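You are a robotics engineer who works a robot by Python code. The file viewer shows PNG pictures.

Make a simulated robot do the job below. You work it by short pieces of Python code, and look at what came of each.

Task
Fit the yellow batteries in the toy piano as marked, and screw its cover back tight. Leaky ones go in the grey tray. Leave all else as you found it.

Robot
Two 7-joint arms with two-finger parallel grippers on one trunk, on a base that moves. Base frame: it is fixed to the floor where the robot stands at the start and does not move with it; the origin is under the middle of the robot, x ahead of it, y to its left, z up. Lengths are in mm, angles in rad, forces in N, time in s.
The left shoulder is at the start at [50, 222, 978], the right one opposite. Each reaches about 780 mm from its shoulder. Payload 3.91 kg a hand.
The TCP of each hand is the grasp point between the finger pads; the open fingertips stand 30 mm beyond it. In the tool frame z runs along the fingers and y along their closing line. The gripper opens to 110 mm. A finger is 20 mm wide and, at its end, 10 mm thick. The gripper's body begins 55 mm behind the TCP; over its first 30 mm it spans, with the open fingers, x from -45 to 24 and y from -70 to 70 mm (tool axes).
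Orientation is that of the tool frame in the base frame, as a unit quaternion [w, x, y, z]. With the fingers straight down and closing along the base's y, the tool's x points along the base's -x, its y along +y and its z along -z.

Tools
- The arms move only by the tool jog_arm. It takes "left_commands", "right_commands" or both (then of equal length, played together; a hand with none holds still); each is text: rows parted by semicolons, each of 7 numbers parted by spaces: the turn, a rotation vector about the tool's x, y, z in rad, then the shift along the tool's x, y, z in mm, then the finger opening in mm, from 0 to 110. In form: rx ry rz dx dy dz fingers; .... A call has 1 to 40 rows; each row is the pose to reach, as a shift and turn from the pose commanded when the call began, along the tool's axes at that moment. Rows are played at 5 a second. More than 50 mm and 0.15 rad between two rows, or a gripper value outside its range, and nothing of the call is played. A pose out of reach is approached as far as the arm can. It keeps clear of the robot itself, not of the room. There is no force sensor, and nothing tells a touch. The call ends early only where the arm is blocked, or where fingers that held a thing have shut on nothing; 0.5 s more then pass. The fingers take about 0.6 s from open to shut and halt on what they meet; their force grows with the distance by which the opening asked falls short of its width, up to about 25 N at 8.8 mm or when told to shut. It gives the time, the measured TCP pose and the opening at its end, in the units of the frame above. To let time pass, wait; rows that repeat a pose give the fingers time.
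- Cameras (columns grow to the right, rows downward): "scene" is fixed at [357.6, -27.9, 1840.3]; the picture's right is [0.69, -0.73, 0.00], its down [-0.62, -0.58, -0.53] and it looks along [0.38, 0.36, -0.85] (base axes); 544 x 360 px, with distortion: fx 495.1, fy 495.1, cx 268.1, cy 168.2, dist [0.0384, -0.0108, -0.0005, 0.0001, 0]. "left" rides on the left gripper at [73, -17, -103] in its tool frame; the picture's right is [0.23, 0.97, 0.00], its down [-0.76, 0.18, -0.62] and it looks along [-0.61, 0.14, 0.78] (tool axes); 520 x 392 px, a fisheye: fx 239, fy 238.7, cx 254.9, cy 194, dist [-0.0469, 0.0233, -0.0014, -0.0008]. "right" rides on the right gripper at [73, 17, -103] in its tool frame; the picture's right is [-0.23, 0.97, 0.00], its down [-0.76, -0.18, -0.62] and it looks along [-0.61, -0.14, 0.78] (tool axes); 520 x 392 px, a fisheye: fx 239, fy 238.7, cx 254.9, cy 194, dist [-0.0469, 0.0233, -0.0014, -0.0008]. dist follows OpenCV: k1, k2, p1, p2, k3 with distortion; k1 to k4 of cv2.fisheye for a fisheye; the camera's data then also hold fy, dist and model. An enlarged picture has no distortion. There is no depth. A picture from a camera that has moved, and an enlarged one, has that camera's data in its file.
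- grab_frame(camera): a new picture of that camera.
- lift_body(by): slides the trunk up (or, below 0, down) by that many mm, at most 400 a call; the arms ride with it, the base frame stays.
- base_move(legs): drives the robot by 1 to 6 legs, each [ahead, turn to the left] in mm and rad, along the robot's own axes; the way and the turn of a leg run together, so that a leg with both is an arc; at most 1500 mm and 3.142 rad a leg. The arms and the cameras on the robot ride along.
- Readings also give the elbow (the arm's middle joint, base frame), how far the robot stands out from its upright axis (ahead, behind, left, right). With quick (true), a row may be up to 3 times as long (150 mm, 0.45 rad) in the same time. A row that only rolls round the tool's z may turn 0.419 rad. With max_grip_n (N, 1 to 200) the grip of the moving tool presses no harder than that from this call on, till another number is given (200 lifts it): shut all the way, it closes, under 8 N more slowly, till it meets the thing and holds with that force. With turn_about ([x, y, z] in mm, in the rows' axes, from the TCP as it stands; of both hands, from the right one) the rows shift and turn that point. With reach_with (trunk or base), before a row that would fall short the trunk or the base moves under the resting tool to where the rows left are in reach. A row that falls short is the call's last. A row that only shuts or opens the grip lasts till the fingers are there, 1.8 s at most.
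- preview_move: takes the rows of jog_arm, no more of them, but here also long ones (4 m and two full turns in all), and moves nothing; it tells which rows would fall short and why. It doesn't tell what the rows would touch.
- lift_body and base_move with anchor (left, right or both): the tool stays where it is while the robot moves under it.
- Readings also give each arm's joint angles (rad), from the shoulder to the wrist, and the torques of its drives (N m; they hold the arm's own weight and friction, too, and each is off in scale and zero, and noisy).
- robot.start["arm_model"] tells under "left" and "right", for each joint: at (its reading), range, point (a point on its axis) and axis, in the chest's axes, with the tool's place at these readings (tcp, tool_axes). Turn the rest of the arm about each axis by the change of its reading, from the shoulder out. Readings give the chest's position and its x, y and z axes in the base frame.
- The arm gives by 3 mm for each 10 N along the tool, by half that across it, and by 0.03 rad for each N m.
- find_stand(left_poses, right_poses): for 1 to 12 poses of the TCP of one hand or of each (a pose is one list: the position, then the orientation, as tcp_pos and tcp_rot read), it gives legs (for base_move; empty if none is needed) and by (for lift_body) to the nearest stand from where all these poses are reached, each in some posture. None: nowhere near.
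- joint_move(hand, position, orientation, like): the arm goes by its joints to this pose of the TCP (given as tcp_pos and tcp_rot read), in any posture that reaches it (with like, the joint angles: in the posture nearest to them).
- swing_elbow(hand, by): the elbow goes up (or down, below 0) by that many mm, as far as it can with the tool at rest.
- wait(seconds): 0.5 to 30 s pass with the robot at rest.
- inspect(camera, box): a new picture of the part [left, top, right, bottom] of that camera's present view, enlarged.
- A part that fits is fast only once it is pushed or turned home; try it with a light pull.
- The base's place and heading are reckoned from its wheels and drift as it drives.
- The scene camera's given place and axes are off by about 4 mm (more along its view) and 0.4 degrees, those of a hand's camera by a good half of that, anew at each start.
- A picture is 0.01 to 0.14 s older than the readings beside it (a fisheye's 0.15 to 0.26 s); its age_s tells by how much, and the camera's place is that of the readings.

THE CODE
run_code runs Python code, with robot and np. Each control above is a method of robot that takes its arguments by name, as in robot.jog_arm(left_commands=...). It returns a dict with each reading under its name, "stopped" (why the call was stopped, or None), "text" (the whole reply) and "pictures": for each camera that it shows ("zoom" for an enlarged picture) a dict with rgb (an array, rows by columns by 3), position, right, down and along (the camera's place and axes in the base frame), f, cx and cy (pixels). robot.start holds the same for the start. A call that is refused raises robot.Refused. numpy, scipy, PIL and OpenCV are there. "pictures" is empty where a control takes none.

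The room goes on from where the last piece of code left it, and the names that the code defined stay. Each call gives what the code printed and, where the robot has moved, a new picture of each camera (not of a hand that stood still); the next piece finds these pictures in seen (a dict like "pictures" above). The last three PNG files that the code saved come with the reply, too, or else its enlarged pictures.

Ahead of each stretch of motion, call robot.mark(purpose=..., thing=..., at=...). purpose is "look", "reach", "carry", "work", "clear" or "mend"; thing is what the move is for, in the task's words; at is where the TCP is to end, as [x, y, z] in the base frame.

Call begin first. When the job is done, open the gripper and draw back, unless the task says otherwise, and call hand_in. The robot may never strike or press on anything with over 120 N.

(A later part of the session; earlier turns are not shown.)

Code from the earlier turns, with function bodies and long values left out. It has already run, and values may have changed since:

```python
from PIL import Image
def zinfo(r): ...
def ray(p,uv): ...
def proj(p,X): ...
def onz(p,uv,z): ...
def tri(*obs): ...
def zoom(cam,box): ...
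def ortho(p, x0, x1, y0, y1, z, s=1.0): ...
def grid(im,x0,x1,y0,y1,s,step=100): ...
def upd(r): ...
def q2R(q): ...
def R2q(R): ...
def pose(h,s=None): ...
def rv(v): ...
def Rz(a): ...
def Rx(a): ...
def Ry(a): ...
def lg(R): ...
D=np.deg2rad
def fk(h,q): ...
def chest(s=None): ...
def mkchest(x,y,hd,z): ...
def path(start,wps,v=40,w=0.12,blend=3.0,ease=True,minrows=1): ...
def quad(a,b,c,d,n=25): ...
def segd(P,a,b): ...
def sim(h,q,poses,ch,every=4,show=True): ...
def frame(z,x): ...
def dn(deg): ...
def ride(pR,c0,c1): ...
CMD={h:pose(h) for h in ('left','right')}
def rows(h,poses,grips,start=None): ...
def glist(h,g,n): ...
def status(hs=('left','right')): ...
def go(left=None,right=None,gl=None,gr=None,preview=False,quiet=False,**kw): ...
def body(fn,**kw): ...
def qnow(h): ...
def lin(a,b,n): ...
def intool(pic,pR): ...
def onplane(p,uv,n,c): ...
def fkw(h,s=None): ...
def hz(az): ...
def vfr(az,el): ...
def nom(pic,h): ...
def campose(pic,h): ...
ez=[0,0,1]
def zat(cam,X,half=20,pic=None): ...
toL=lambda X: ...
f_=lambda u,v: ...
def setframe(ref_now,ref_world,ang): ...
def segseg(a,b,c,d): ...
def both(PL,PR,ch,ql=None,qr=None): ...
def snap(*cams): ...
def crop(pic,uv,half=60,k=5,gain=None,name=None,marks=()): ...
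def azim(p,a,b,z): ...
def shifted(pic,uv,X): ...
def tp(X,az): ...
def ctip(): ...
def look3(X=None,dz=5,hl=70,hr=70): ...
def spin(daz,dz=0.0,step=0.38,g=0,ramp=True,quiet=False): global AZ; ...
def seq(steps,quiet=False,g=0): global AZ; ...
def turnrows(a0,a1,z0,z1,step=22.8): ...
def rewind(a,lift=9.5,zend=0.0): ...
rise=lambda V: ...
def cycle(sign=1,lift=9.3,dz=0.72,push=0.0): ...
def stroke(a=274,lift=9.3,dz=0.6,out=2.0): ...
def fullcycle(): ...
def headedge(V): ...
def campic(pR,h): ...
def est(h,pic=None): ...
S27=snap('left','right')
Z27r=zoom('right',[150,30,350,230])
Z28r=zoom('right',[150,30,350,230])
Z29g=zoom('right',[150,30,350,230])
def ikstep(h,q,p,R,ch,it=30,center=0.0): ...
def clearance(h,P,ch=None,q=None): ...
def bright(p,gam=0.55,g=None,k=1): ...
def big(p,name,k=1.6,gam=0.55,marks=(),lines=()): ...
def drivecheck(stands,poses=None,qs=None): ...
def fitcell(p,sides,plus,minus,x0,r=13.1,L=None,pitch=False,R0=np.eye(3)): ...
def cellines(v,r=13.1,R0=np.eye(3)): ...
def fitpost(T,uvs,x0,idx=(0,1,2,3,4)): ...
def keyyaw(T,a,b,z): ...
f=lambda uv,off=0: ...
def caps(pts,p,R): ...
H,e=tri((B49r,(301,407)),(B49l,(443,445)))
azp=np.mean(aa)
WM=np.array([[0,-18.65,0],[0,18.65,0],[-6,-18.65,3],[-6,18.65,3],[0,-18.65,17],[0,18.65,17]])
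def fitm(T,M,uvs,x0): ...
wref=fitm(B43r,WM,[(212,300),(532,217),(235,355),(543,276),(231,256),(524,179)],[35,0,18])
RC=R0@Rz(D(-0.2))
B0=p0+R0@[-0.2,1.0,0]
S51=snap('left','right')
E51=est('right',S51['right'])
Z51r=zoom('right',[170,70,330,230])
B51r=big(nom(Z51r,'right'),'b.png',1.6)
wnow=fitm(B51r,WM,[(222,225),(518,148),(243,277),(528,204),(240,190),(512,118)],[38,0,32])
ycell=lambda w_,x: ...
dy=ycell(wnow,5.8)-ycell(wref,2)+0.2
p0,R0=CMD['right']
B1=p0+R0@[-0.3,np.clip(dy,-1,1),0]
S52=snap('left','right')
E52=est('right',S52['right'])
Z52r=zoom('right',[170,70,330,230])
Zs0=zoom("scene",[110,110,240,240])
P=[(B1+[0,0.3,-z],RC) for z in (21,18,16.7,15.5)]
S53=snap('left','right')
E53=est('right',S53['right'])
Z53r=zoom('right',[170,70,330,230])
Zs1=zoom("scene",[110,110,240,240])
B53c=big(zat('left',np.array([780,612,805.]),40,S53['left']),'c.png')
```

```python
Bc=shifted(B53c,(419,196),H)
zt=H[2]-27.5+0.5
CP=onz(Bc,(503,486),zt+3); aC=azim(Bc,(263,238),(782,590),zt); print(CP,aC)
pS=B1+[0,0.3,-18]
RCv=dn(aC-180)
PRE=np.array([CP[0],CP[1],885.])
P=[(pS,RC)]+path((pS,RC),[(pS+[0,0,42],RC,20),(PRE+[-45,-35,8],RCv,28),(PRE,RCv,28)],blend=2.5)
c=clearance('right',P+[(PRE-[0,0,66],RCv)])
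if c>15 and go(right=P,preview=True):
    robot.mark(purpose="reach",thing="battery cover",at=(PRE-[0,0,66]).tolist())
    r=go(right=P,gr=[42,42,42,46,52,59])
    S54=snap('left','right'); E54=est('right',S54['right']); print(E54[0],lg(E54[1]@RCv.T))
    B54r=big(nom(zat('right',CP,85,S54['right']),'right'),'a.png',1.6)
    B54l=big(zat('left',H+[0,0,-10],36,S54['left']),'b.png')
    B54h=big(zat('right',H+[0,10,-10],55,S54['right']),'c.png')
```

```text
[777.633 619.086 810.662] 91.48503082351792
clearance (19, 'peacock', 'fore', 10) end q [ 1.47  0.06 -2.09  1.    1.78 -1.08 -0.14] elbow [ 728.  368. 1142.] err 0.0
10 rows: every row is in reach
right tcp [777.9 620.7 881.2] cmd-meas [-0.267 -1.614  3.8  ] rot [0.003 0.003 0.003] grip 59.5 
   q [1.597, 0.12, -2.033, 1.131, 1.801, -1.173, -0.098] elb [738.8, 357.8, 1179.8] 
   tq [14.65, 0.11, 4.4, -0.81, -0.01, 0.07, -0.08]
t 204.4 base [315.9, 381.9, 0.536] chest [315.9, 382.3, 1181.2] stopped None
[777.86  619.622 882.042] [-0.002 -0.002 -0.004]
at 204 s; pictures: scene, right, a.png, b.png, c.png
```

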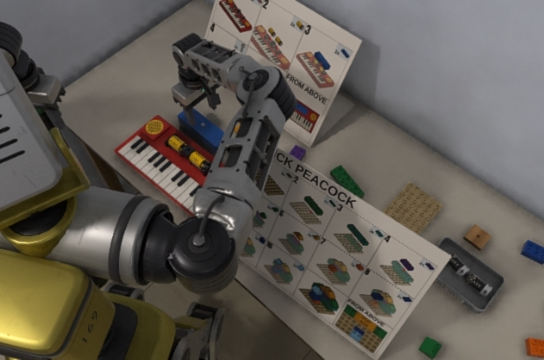

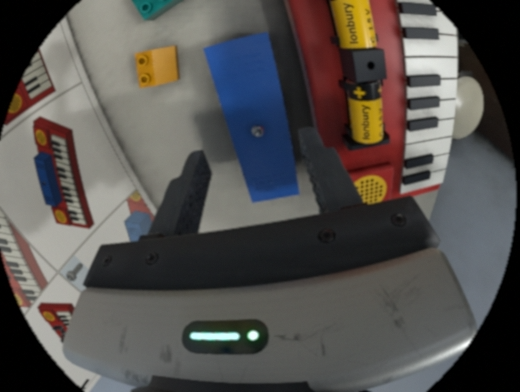

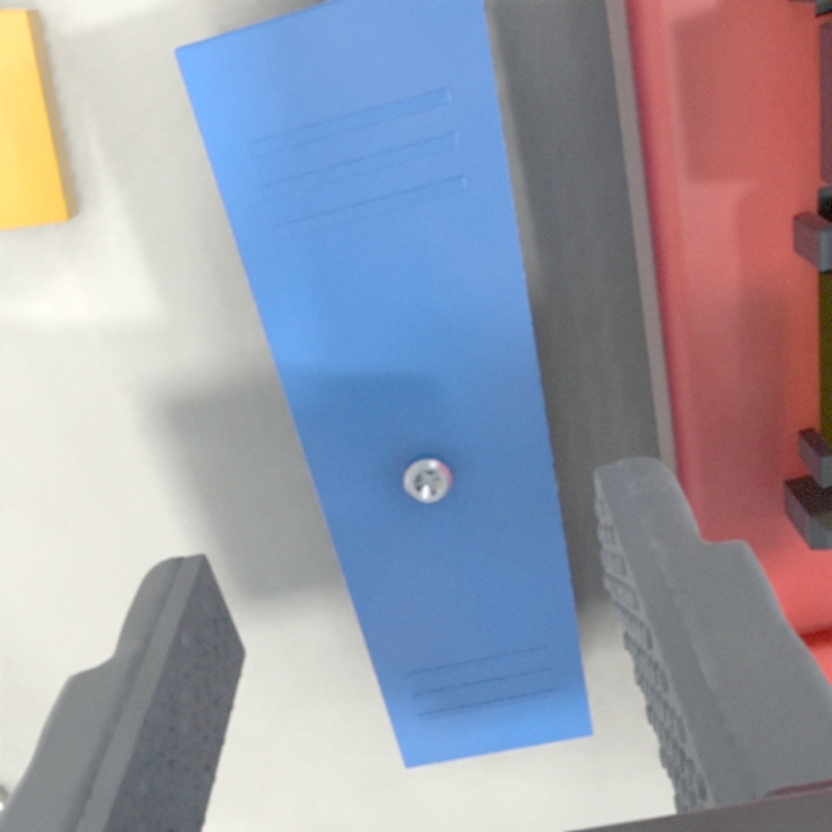

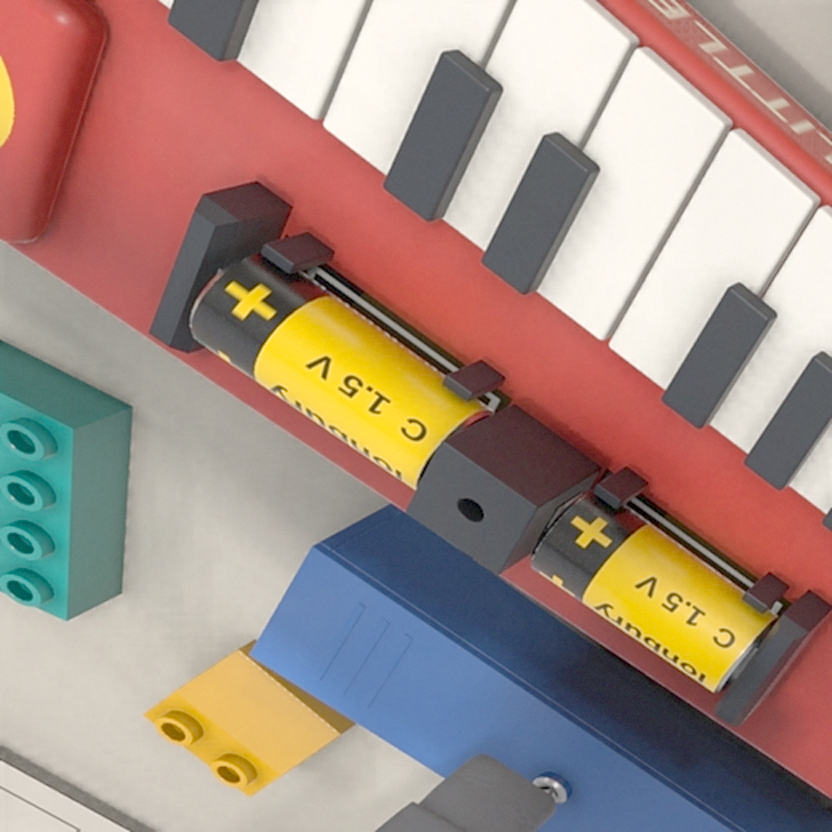

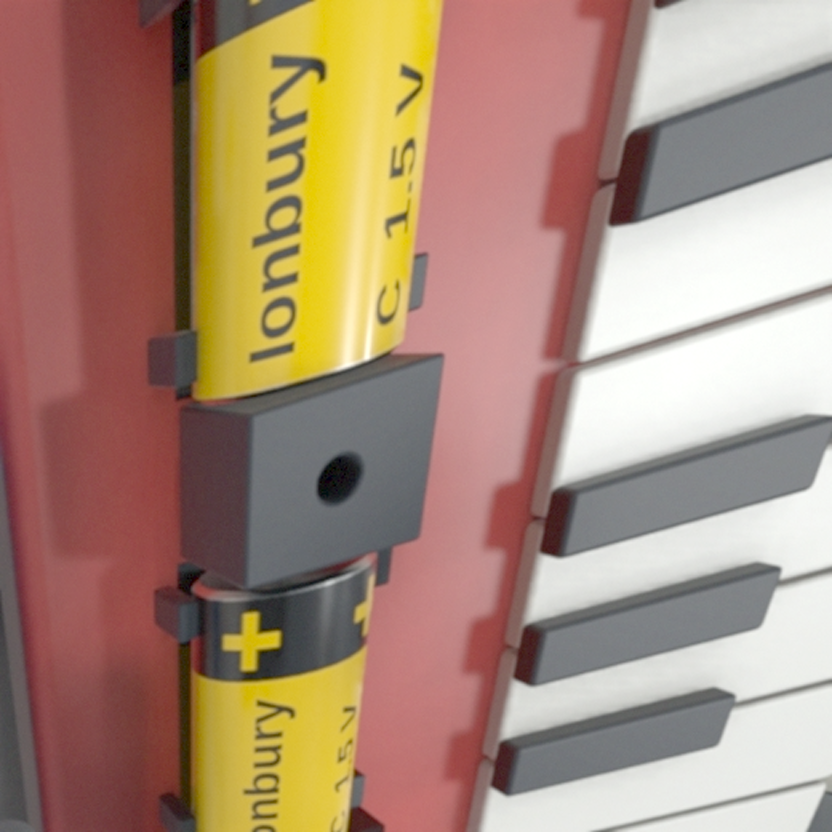

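```python
CM=np.array([[72.7,-23.05,0],[72.7,23.05,0],[-72.7,23.05,0],[-72.7,-23.05,0],[0,0,-3.2]])
cv=fitm(B54r,CM[[0,2,3,4]],[(175,50),(593,735),(405,767),(428,484)],[0,0,70])
print('ref grip'); cref=fitm(nom(Z28r,'right'),CM[[0,1,4]],[(75,109),(301,41),(272,398)],[2,0,10])
print('parked'); fitm(nom(Z29g,'right'),CM[[0,1,4]],[(94,105),(297,43),(269,376)],[2,0,20])
pr,Rr_=E54
CMD['right']=(pr+[0,0,0.7],Rr_@rv(lg(Rr_.T@CMD['right'][1])*0.5))
Rg=dn(np.degrees(np.arctan2((Rr_@Rz(cv[3]))[1,0],(Rr_@Rz(cv[3]))[0,0])))
CG=pr+Rr_@(cv[:3]-[2.5,-0.4,9.5]); print(CG)
P=path(CMD['right'],[(CG+[0,0,32],Rg,18),(CG,Rg,14)],blend=2); n=len(P)
if clearance('right',P)>12 and 812<CG[2]<825:
    r=go(right=P+[P[-1]],gr=[59]*n+[0])
    S55=snap('left','right'); E55=est('right',S55['right']); print(E55[0],lg(E55[1]@Rg.T))
    Z55r=zoom('right',[150,30,350,230]); B55r=big(nom(Z55r,'right'),'a.png',1.6)
```

```text
fit [ 0.887  3.218 69.862] yaw -0.01 rms 2.69
ref grip
fit [ 2.775 -0.343  9.085] yaw 0.06 rms 1.18
parked
fit [ 2.845 -0.921 21.437] yaw 0.34 rms 1.65
[774.35  621.011 821.668]
clearance (19, 'peacock', 'fore', 5) end q [ 1.47  0.06 -2.07  1.01  1.76 -1.09 -0.13] elbow [ 727.  367. 1141.] err 0.0
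right tcp [777.3 622.1 824.9] cmd-meas [-2.95  -1.089 -3.232] rot [-0.     0.003  0.011] grip 45.7 
   q [1.477, 0.061, -2.079, 1.012, 1.772, -1.087, -0.119] elb [728.9, 374.5, 1143.1] 
   tq [14.35, -0.43, 4.26, -1.15, 0.06, 0.02, -0.04]
t 206.8 base [315.9, 381.9, 0.536] chest [315.9, 382.3, 1181.6] stopped None
[776.419 621.563 824.644] [-0.001 -0.004 -0.011]
at 207 s; pictures: scene, right, a.png
```

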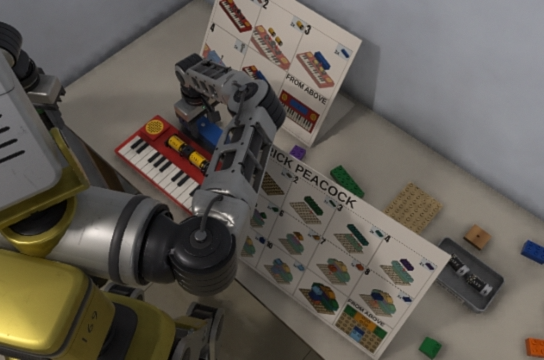

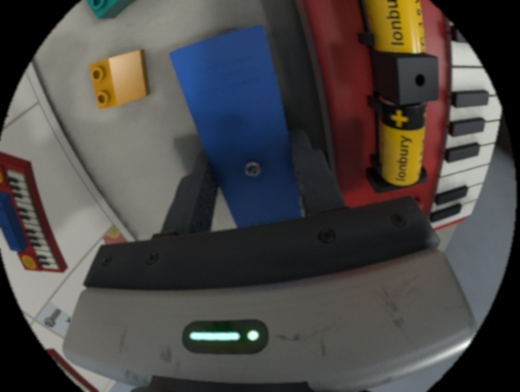

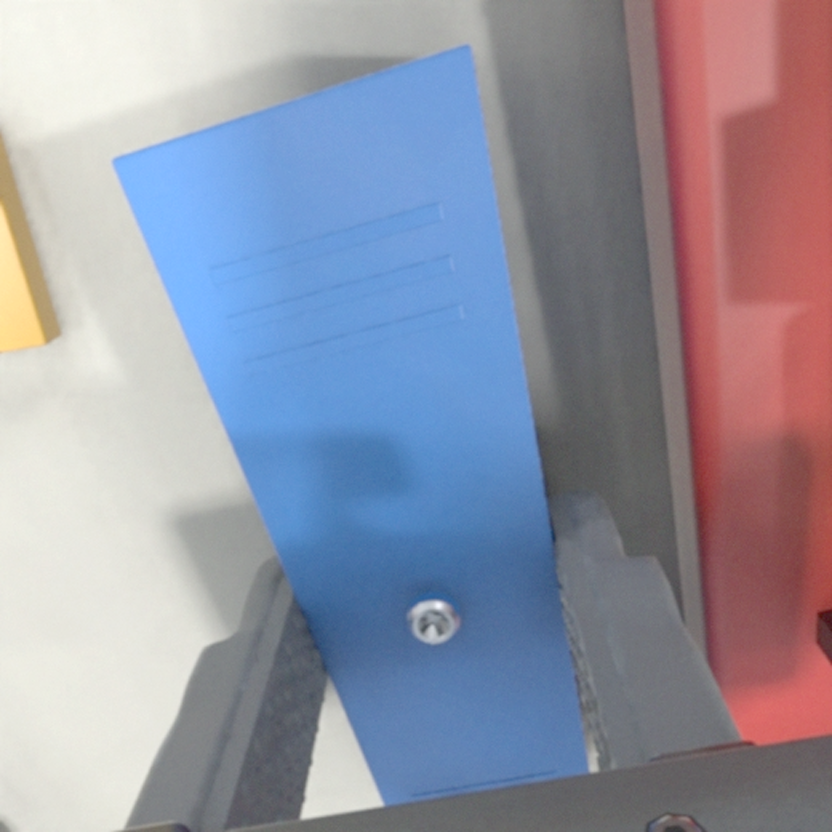

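```python
cg=fitm(B55r,CM[[0,1,4]],[(112,160),(469,44),(433,625)],[2,0,10])
T27=nom(Z27r,'right'); c27=fitm(T27,CM[[0,1]],[(75,109),(301,41)],[2,0,10]); keyyaw(T27,(396,76),(410,315),9.1+3+25)
Hh,e=tri((B54h,(340,478)),(B54l,(470,510))); print('hole',Hh,e, onz(B54h,(340,478),837.5))
azp2=azim(B54l,(322,122),(608,341),812); print(azp2,azp)
RC=dn(azp-180)
Hr=onz(B54h,(340,478),837.5)
HOV=Hr-RC@[cg[0],cg[1],0]; HOV[2]=893
CMD['right']=(E55[0]-[0.7,0,1],E55[1]@rv(lg(E55[1].T@CMD['right'][1])*0.4)); T0=CMD['right'][0].copy()
P=path(CMD['right'],[(T0+[0,0,62],CMD['right'][1],18),(T0+[-15,-8,82],RC,22),(HOV+[12,6,12],RC,24),(HOV,RC,12)],blend=2.5)
if clearance('right',P)>12 and go(right=P,preview=True):
    robot.mark(purpose="carry",thing="battery cover",at=[HOV[0],HOV[1],851])
    r=go(right=P)
    S56=snap('left','right'); E56=est('right',S56['right']); print(E56[0],lg(E56[1]@RC.T))
    Z56r=zoom('right',[150,30,350,230]); B56r=big(nom(Z56r,'right'),'a.png',1.6)
    B56l=big(zat('left',H+[0,0,10],48,S56['left']),'b.png')
```

```text
fit [ 4.684 -0.334 10.429] yaw -0.67 rms 2.61
fit [ 2.896 -0.611 10.642] yaw 0.11 rms 0.00
keys [64.78  44.702 37.1  ] [ 2.869 44.947 37.1  ] len 61.9 yaw -0.23
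hole [691.955 572.888 838.274] [1.15, 1.15] [691.259 571.924 837.5  ]
94.14428374437048 93.33804495453559
clearance (24, 'peacock', 'fore', 0) end q [ 1.72  0.22 -2.09  1.63  1.71 -1.08  0.24] elbow [ 748.  327. 1216.] err 0.0
12 rows: every row is in reach
right tcp [693.4 575.5 891.5] cmd-meas [-2.747  1.081  1.5  ] rot [-0.004 -0.002  0.   ] grip 45.7 
   q [1.726, 0.225, -2.098, 1.634, 1.71, -1.07, 0.243] elb [748.5, 322.3, 1214.5] 
   tq [12.29, -0.11, 4.96, -0.54, 0.02, 0.03, -0.14]
t 209.5 base [315.9, 381.9, 0.536] chest [315.9, 382.3, 1181.0] stopped None
[692.843 574.522 892.02 ] [ 0.005  0.002 -0.001]
at 210 s; pictures: scene, right, a.png, b.png
```

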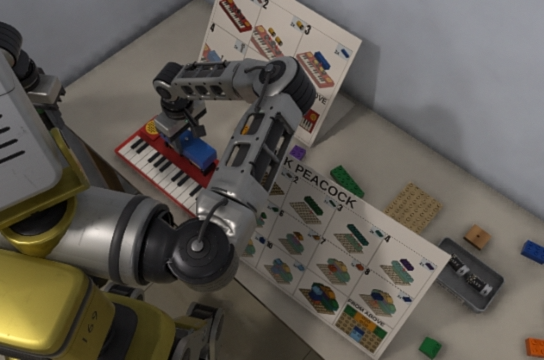

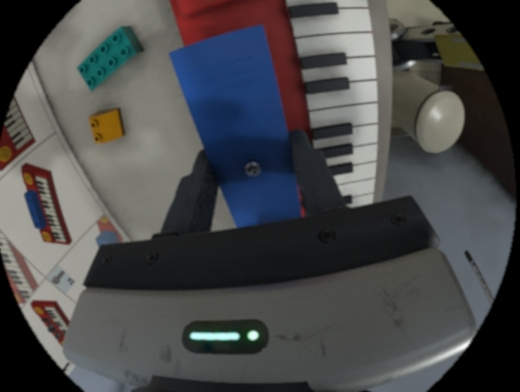

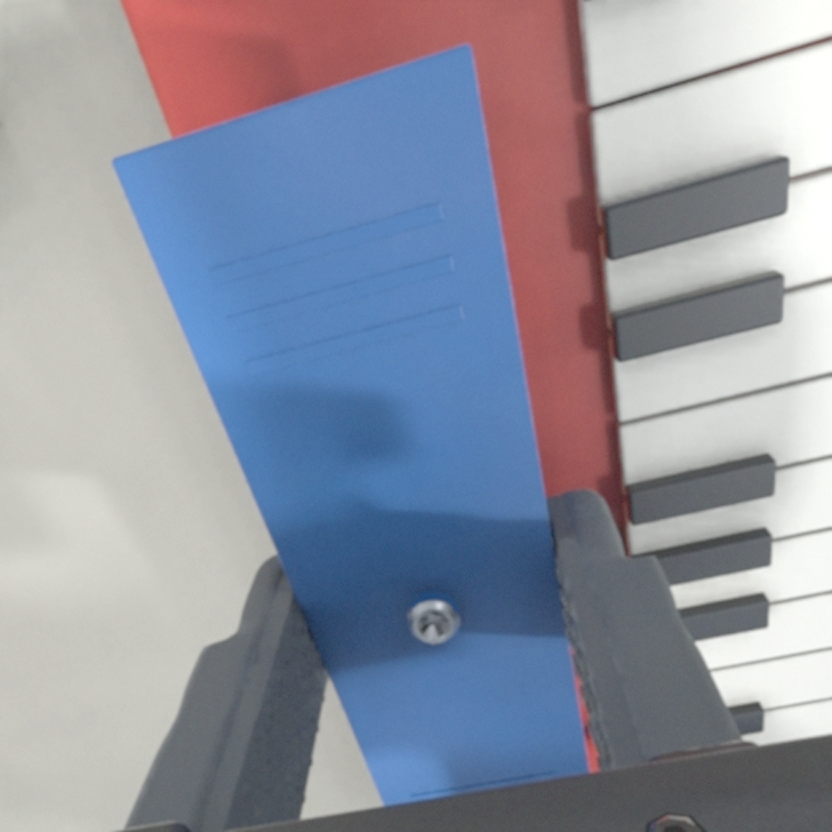

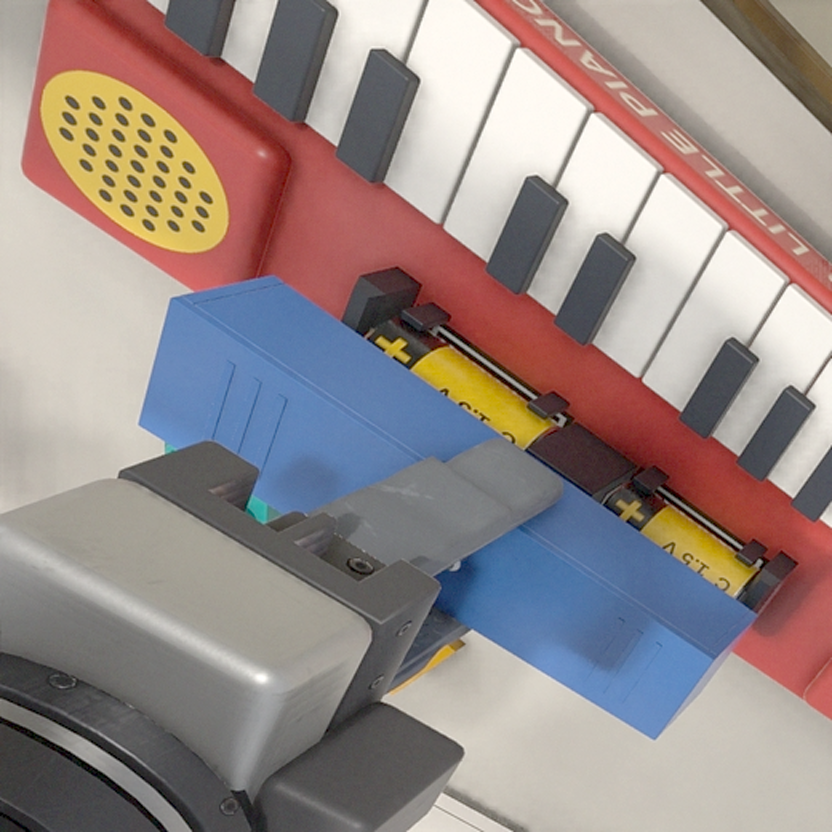

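```python
def coveroff(T,g3,g0,dz):
    A0,B0_=onplane(T27,(396,76),ez,37.1),onplane(T27,(410,315),ez,37.1)
    A,B=onplane(T,g3,ez,37.1+dz),onplane(T,g0,ez,37.1+dz)
    ya=lambda d:np.degrees(np.arctan2(d[1],d[0]))
    print('keys now',A,B,'len %.2f (ref %.2f) yaw %.2f (ref %.2f)'%(np.linalg.norm(A-B),np.linalg.norm(A0-B0_),ya(A-B),ya(A0-B0_)))
    print('shift by gap3',(A-A0)[:2]-(cg[:2]-cref[:2]),'by gap0',(B-B0_)[:2]-(cg[:2]-cref[:2]),'turn %.2f'%((ya(A-B)-ya(A0-B0_))-np.degrees(cg[3]-cref[3])))
coveroff(B56r,(592,108),(621,423),42.7)
# left camera: cover's bottom front corners against the end walls' front feet
u=-RC[:,0]; w=-RC[:,1]; Hl=np.array([691.5,572.5,837.5]); Bl=shifted(B54l,(470,510),Hl); Bl=dict(B56l,position=np.array(B56l['position'])+(Bl['position']-B54l['position']))
pts={}
for nm,uv,z in [('wall foot R',(398,267),-27.5),('wall foot L',(798,563),-27.5),('cover R',(273,275),13.5),('cover L',(757,614),13.5)]:
    X=onz(Bl,uv,Hl[2]+z)-Hl; pts[nm]=X; print(nm,'along %.2f across %.2f'%(X@u,X@w))
```

```text
keys now [66.241 45.429 79.8  ] [ 4.637 46.155 79.8  ] len 61.61 (ref 61.91) yaw -0.68 (ref -0.23)
shift by gap3 [-0.449  0.718] by gap0 [-0.142  1.199] turn 0.27
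wall foot R along -68.58 across -19.33
wall foot L along 69.08 across -20.45
cover R along -73.59 across -20.34
cover L along 71.17 across -21.47
at 210 s; pictures: none, as the robot has not moved
```

```python
p0,R0=CMD['right']; RC=rv([-0.003,-0.001,0])@R0@Rz(D(0.1))
B0=p0+R0@[-1.0,1.3,0]
P=[(B0+[0,0,-z],RC) for z in (3,9,16,22,26)]
r=go(right=P)
S57=snap('left','right'); E57=est('right',S57['right']); print(E57[0],lg(E57[1]@dn(azp-180).T))
Z57r=zoom('right',[150,30,350,230]); B57r=big(nom(Z57r,'right'),'a.png',1.6)
B57l=big(zat('left',H+[0,0,10],48,S57['left']),'b.png')
```

```text
right tcp [690.8 576.  862.8] cmd-meas [-1.503  1.503  4.2  ] rot [-0.002  0.006 -0.   ] grip 45.7 
   q [1.672, 0.197, -2.124, 1.6, 1.658, -1.04, 0.265] elb [748.6, 331.9, 1197.3] 
   tq [11.58, -0.64, 5.0, 0.24, 0.5, 0.01, -0.14]
t 210.8 base [316.0, 381.9, 0.536] chest [316.1, 382.3, 1181.0] stopped None
[690.992 576.214 863.497] [-0.002 -0.008 -0.003]
at 211 s; pictures: scene, right, a.png, b.png
```

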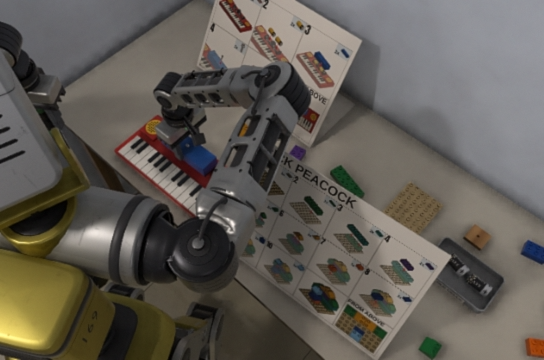

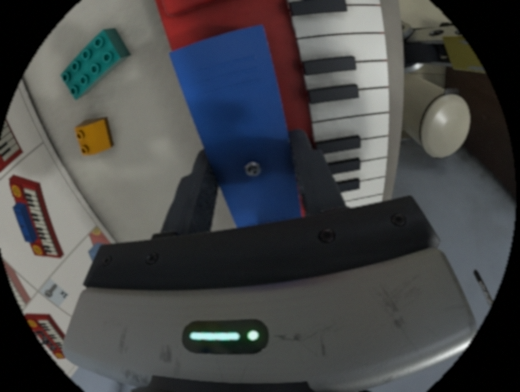

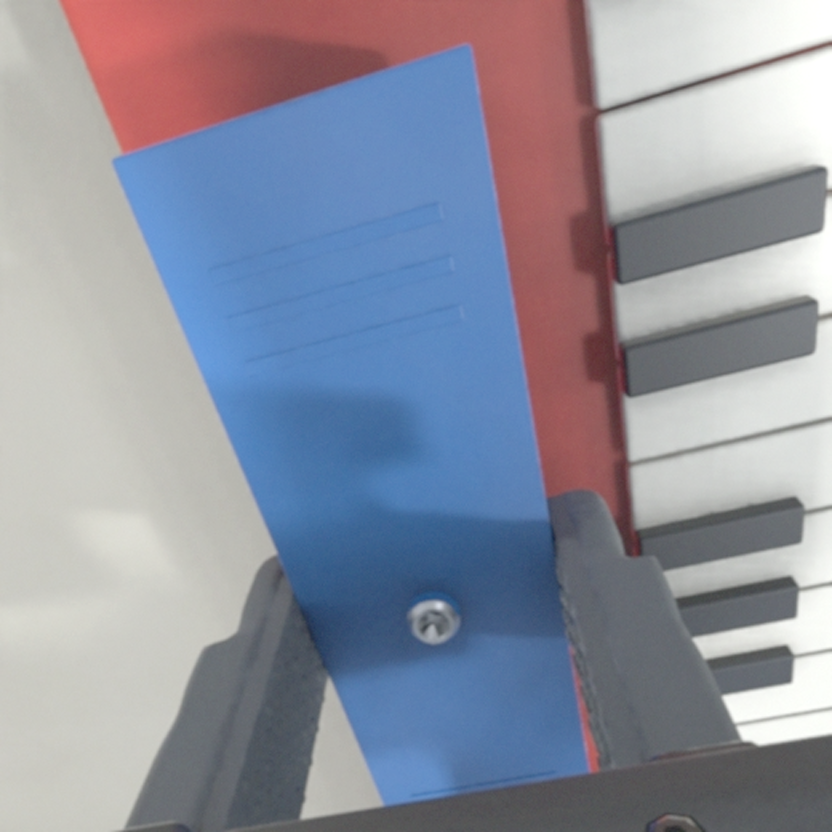

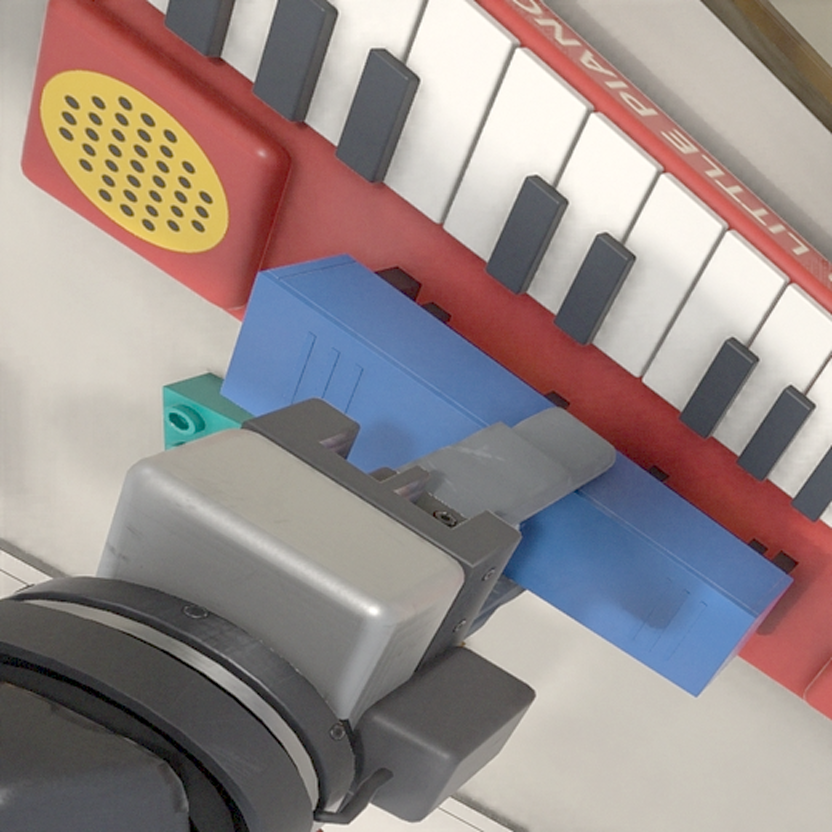

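```python
coveroff(B57r,(598,112),(630,464),14.5)
for nm,uv,z in [('cover R',(348,254),-14.3),('cover L',(795,581),-14.3)]:
    X=onz(Bl,uv,Hl[2]+z)-Hl; print(nm,'along %.2f across %.2f'%(X@u,X@w))
print(lg(est('right',S27['right'])[1]@dn(-89.6).T) if False else lg(campose(S27['right'],'right')[1]@dn(-89.6).T))
```

```text
keys now [66.549 41.945 51.6  ] [ 6.078 42.844 51.6  ] len 60.48 (ref 61.91) yaw -0.85 (ref -0.23)
shift by gap3 [-0.141 -2.766] by gap0 [ 1.3   -2.112] turn 0.10
cover R along -74.17 across -21.42
cover L along 72.67 across -22.39
[-0.004 -0.003 -0.001]
at 211 s; pictures: none, as the robot has not moved
```

```python
p0,R0=CMD['right']
B0=p0+R0@[-0.1,-1.6,0]
P=[(B0+[0,0,-z],RC) for z in (2,5,8)]
r=go(right=P)
S58=snap('left','right'); E58=est('right',S58['right']); print(E58[0],lg(E58[1]@dn(azp-180).T))
Z58r=zoom('right',[150,30,350,230]); B58r=big(nom(Z58r,'right'),'a.png',1.6)
B58l=big(zat('left',H+[0,0,10],48,S58['left']),'b.png')
```

```text
right tcp [691.5 577.3 857.6] cmd-meas [-0.612  0.393  1.401] rot [-0.002  0.003 -0.002] grip 45.7 
   q [1.653, 0.192, -2.126, 1.583, 1.655, -1.033, 0.255] elb [748.3, 336.4, 1193.7] 
   tq [12.4, 0.95, 4.96, -0.99, 0.05, 0.05, -0.17]
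t 211.9 base [315.9, 381.9, 0.536] chest [315.9, 382.3, 1181.0] stopped None
[690.862 576.48  858.202] [-0.002 -0.003 -0.001]
at 212 s; pictures: scene, right, a.png, b.png
```

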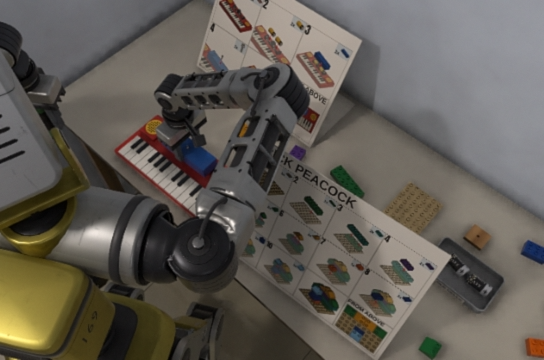

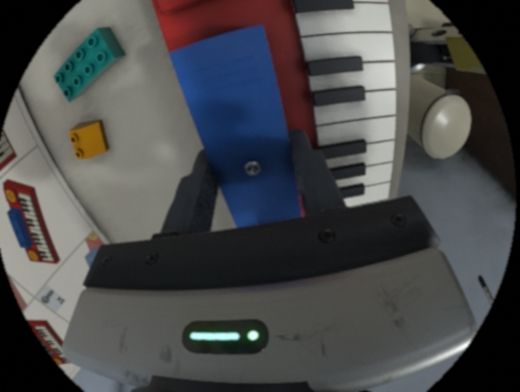

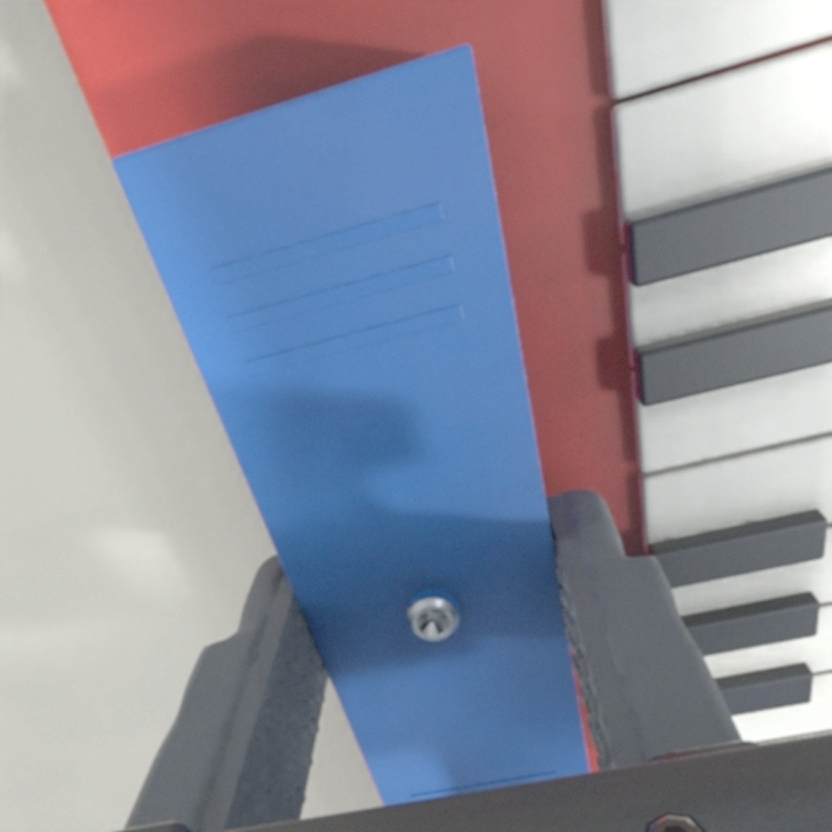

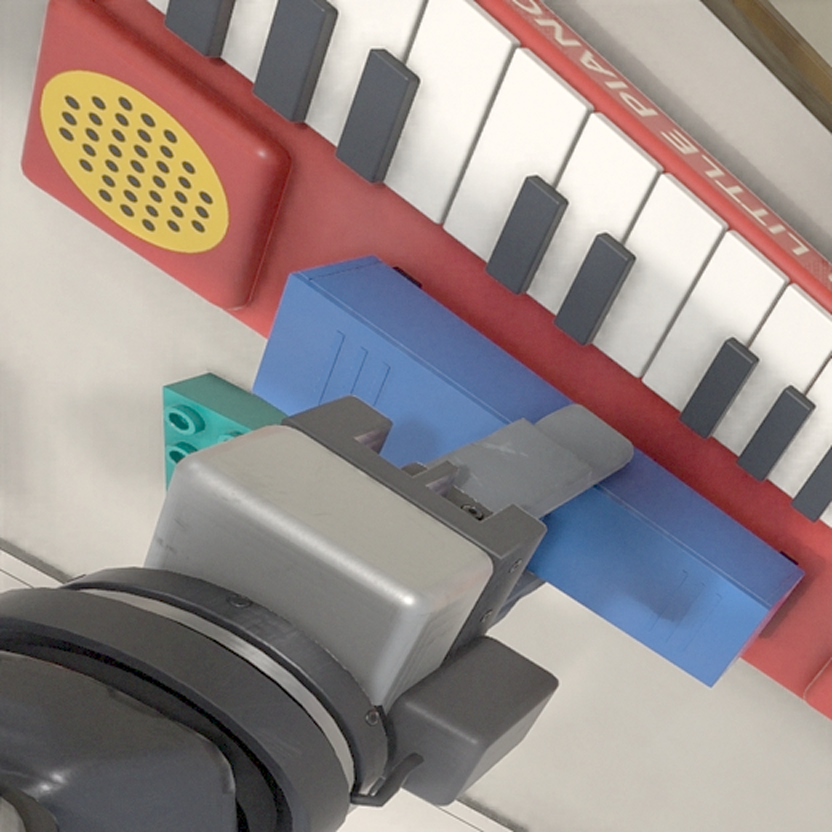

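```python
for dz in (7,9): coveroff(B58r,(614,102),(643,475),dz)
for nm,uv,z in [('cover R',(374,256),-20.5),('cover L',(805,571),-20.5)]:
    X=onz(Bl,uv,Hl[2]+z)-Hl; print(nm,'along %.2f across %.2f'%(X@u,X@w))
Zs58=zoom('right',[233,150,273,190]); 
```

```text
keys now [67.517 43.259 44.1  ] [ 6.406 44.013 44.1  ] len 61.12 (ref 61.91) yaw -0.71 (ref -0.23)
shift by gap3 [ 0.828 -1.452] by gap0 [ 1.627 -0.943] turn 0.24
keys now [67.443 43.616 46.1  ] [ 5.5  44.38 46.1 ] len 61.95 (ref 61.91) yaw -0.71 (ref -0.23)
shift by gap3 [ 0.753 -1.095] by gap0 [ 0.722 -0.576] turn 0.24
cover R along -71.49 across -22.17
cover L along 72.92 across -24.36
at 212 s; pictures: 433_zoom.png
```

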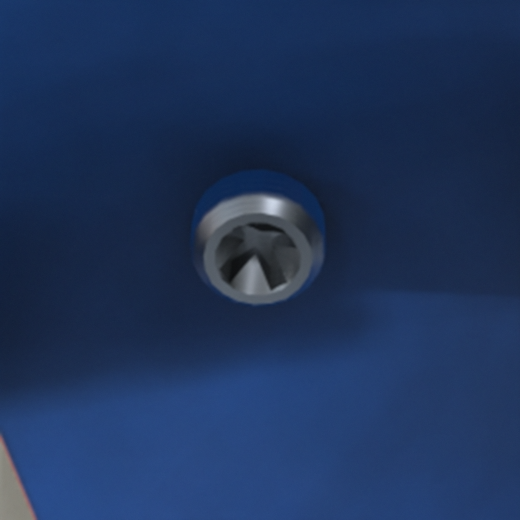

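```python
p0,R0=CMD['right']; RC=R0@Rz(D(0.1))
B0=p0+R0@[0.5,-0.35,0]
robot.mark(purpose="work",thing="battery cover",at=(B0+[0,0,-8]).tolist())
P=[(B0+[0,0,-z],RC) for z in (2.5,5.5,8.5,11)]
r=go(right=P)
S59=snap('left','right'); E59=est('right',S59['right']); print(E59[0],lg(E59[1]@dn(azp-180).T))
Z59r=zoom('right',[150,30,350,230]); B59r=big(nom(Z59r,'right'),'a.png',1.6)
B59l=big(zat('left',H+[0,0,10],48,S59['left']),'b.png')
Zs59=zoom('right',[233,150,273,190]); Image.fromarray(np.hstack([bright(Zs58),bright(Zs59)])).save('c.png')
```

```text
right tcp [692.6 576.8 850.9] cmd-meas [-1.334  0.414 -2.897] rot [-0.002  0.006 -0.002] grip 45.7 
   q [1.637, 0.188, -2.131, 1.569, 1.641, -1.026, 0.255] elb [749.0, 338.3, 1186.6] 
   tq [8.34, -0.05, 3.09, 0.66, -0.02, 0.26, -0.08]
t 212.9 base [315.9, 381.9, 0.536] chest [315.4, 381.9, 1181.2] stopped None
[692.326 576.674 851.503] [-0.    -0.007 -0.003]
at 213 s; pictures: scene, right, a.png, b.png, c.png
```

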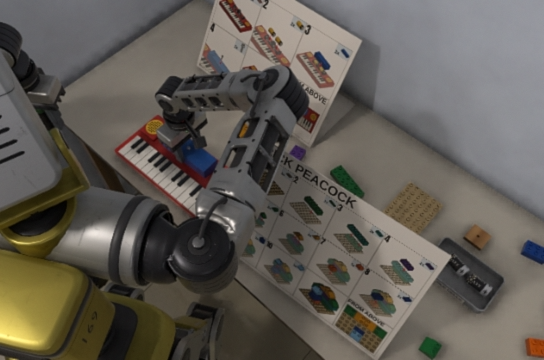

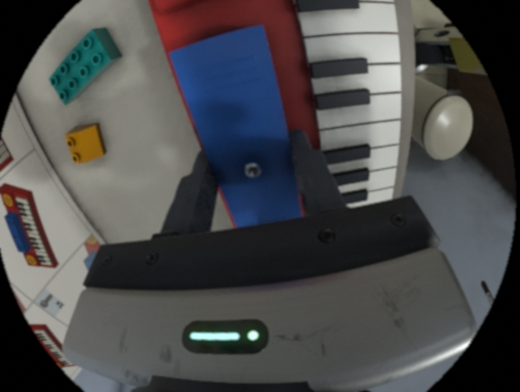

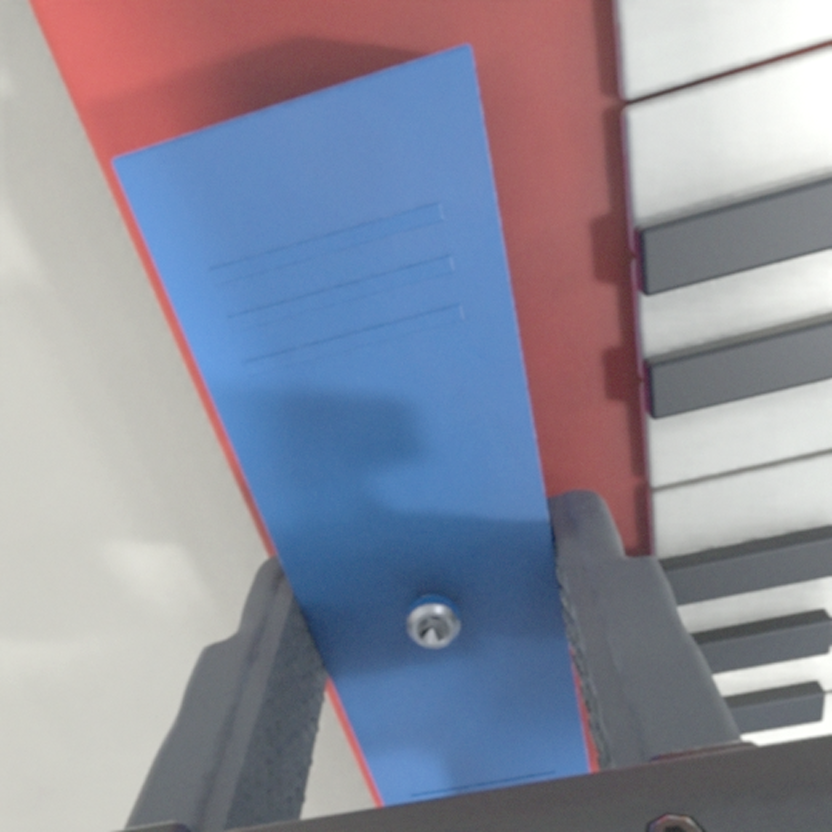

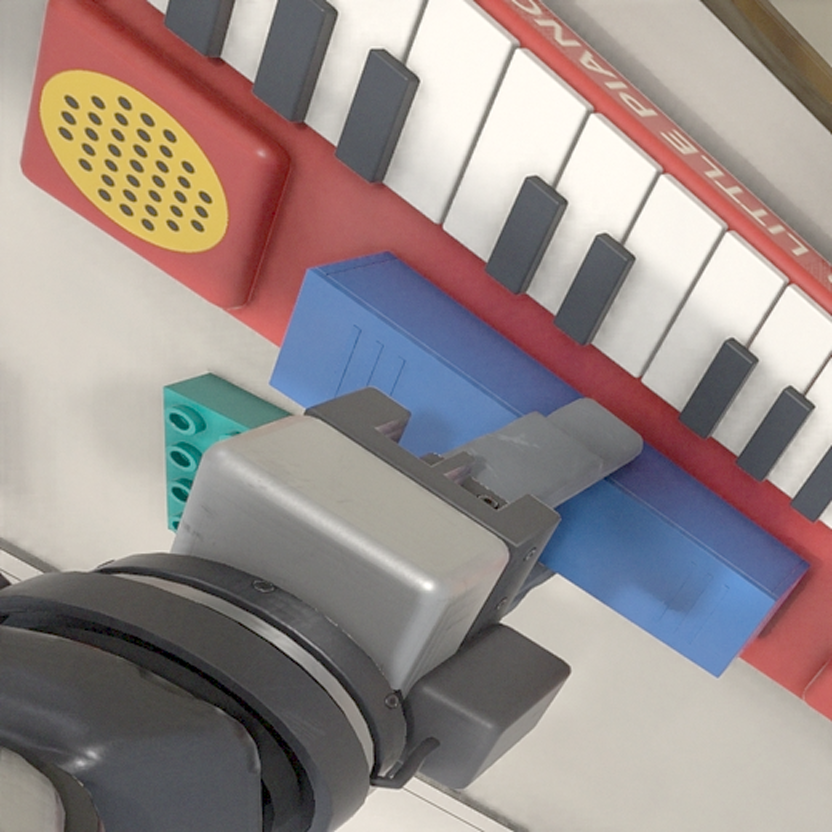

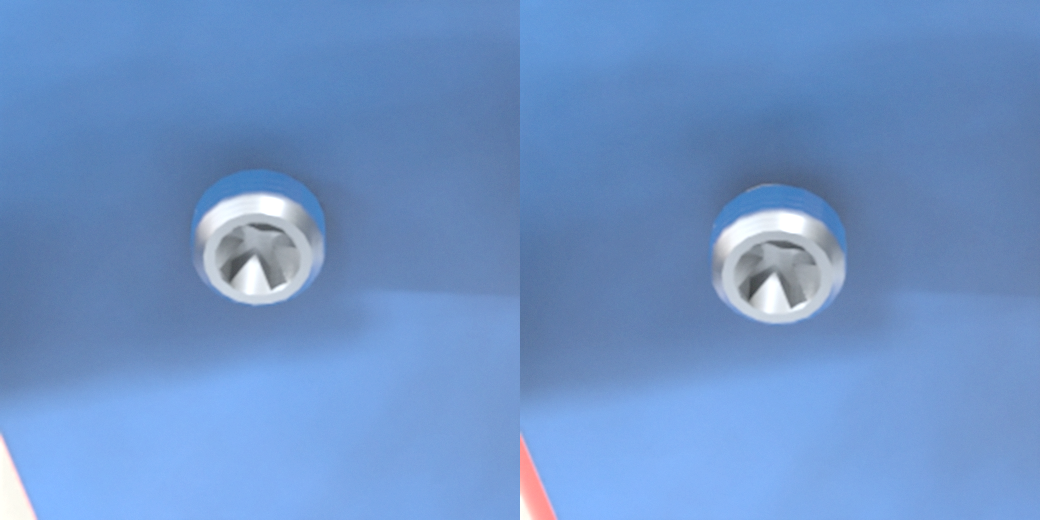

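```python
coveroff(B59r,(624,103),(653,490),1.4)
Tz=dict(Zs59); scw=onz(Zs59,(258,277),846); print('screw',scw)
im=ortho(Zs59,scw[0]-6,scw[0]+6,scw[1]-6,scw[1]+6,846,40); Image.fromarray(np.clip(im*1.8,0,255).astype(np.uint8)).save('a.png')
SC=np.array([scw[0]+0.5,scw[1]+1.5,845.])
pS=B0+[0,0,-7.5]
WAITR=(np.array([695,345,1145.]),vfr(92,72))
PR=[(pS,RC)]+path((pS,RC),[(pS+[0,0,40],RC,20),((695,545,1040),dn(-87)),((695,470,1135),dn(-87)),WAITR],blend=2.5)
PL=[CMD['left']]*9+path(CMD['left'],[(SC+[-60,40,215],dn(262)),(SC+[0,0,195],dn(280))],v=32)
c=clearance('right',PR); clearance('left',PL); both(PL,PR,chest()); print(len(PL),len(PR))
go(left=PL,right=PR,preview=True)
```

```text
keys now [67.272 43.697 38.5  ] [ 5.373 44.736 38.5  ] len 61.91 (ref 61.91) yaw -0.96 (ref -0.23)
shift by gap3 [ 0.583 -1.014] by gap0 [ 0.595 -0.22 ] turn -0.01
screw [692.651 573.011 846.   ]
clearance (40, 'peacock', 'fore', 0) end q [ 2.33  1.31 -1.78  2.3   2.08 -1.51 -0.04] elbow [ 679.   10. 1243.] err 0.0
clearance (66, 'wall', 'upper', 0) end q [ 1.97  0.11 -1.91  1.52  2.   -1.33  2.49] elbow [ 475.  753. 1292.] err 0.0
arm-arm (83, 'cam', 'fing', 21) (83, 'cam', 'fing', 21)
22 16
22 rows: every row is in reach
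at 213 s; pictures: scene, a.png
```

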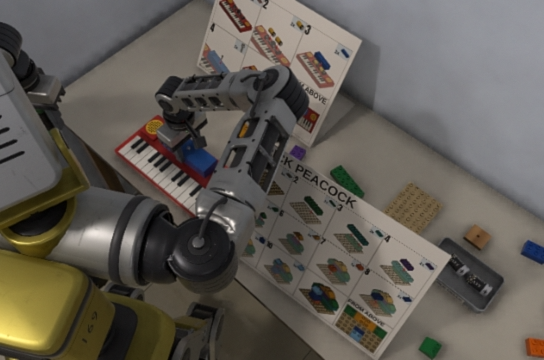

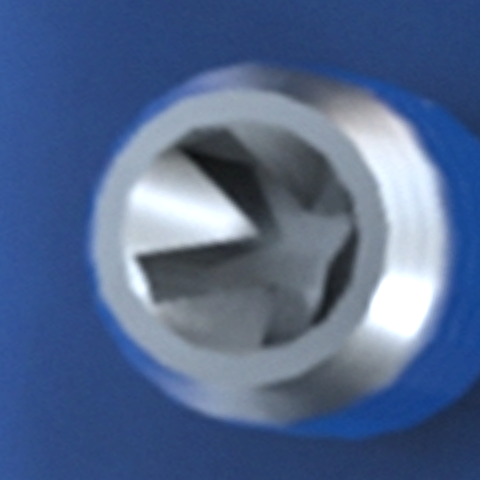

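```python
eL=est('left',S59['left']); CMD['left']=(eL[0],eL[1]@rv(lg(eL[1].T@CMD['left'][1])*0.4))
PL=[CMD['left']]*9+path(CMD['left'],[(SC+[-60,40,215],dn(265)),tp(SC+[0,0,22],287)],v=32)
robot.mark(purpose="reach",thing="cover screw",at=(SC+[0,0,158]).tolist())
r=go(left=PL,right=PR,gr=60); AZ=287.0
S60=snap('left','right')
Z60l=zat('left',SC,30,S60['left']); C60l=crop(Z60l,proj(Z60l,SC+[0,0,10]),75,4,name='l.png')
Z60r=zat('right',SC+[0,0,10],30,S60['right']); C60r=crop(Z60r,proj(Z60r,SC+[0,0,12]),75,4,name='r.png')
Z60s=zoom("scene",[145,120,235,180]); Image.fromarray(Z60s['rgb']).resize((1088,720),Image.BICUBIC).save('s.png')
```

```text
left tcp [ 694.   574.6 1027.9] cmd-meas [ 0.591 -0.694 -0.4  ] rot [ 0.002 -0.001  0.003] grip 31.6 
   q [1.955, 0.105, -1.92, 1.524, 1.983, -1.306, 2.618] elb [480.3, 754.1, 1287.4] 
   tq [12.26, 1.05, 5.63, -2.01, 0.01, 0.02, 0.05]
right tcp [ 695.5  343.1 1144.2] cmd-meas [-0.5  1.9  0.8] rot [ 0.003 -0.005  0.001] grip 59.3 
   q [2.313, 1.33, -1.759, 2.304, 2.082, -1.529, -0.037] elb [678.8, 8.9, 1238.2] 
   tq [5.4, -3.84, 4.22, -2.4, 0.05, 0.27, -0.13]
t 217.8 base [315.9, 381.9, 0.536] chest [315.8, 382.4, 1181.6] stopped None
at 218 s; pictures: scene, right, left, l.png, r.png, s.png
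```

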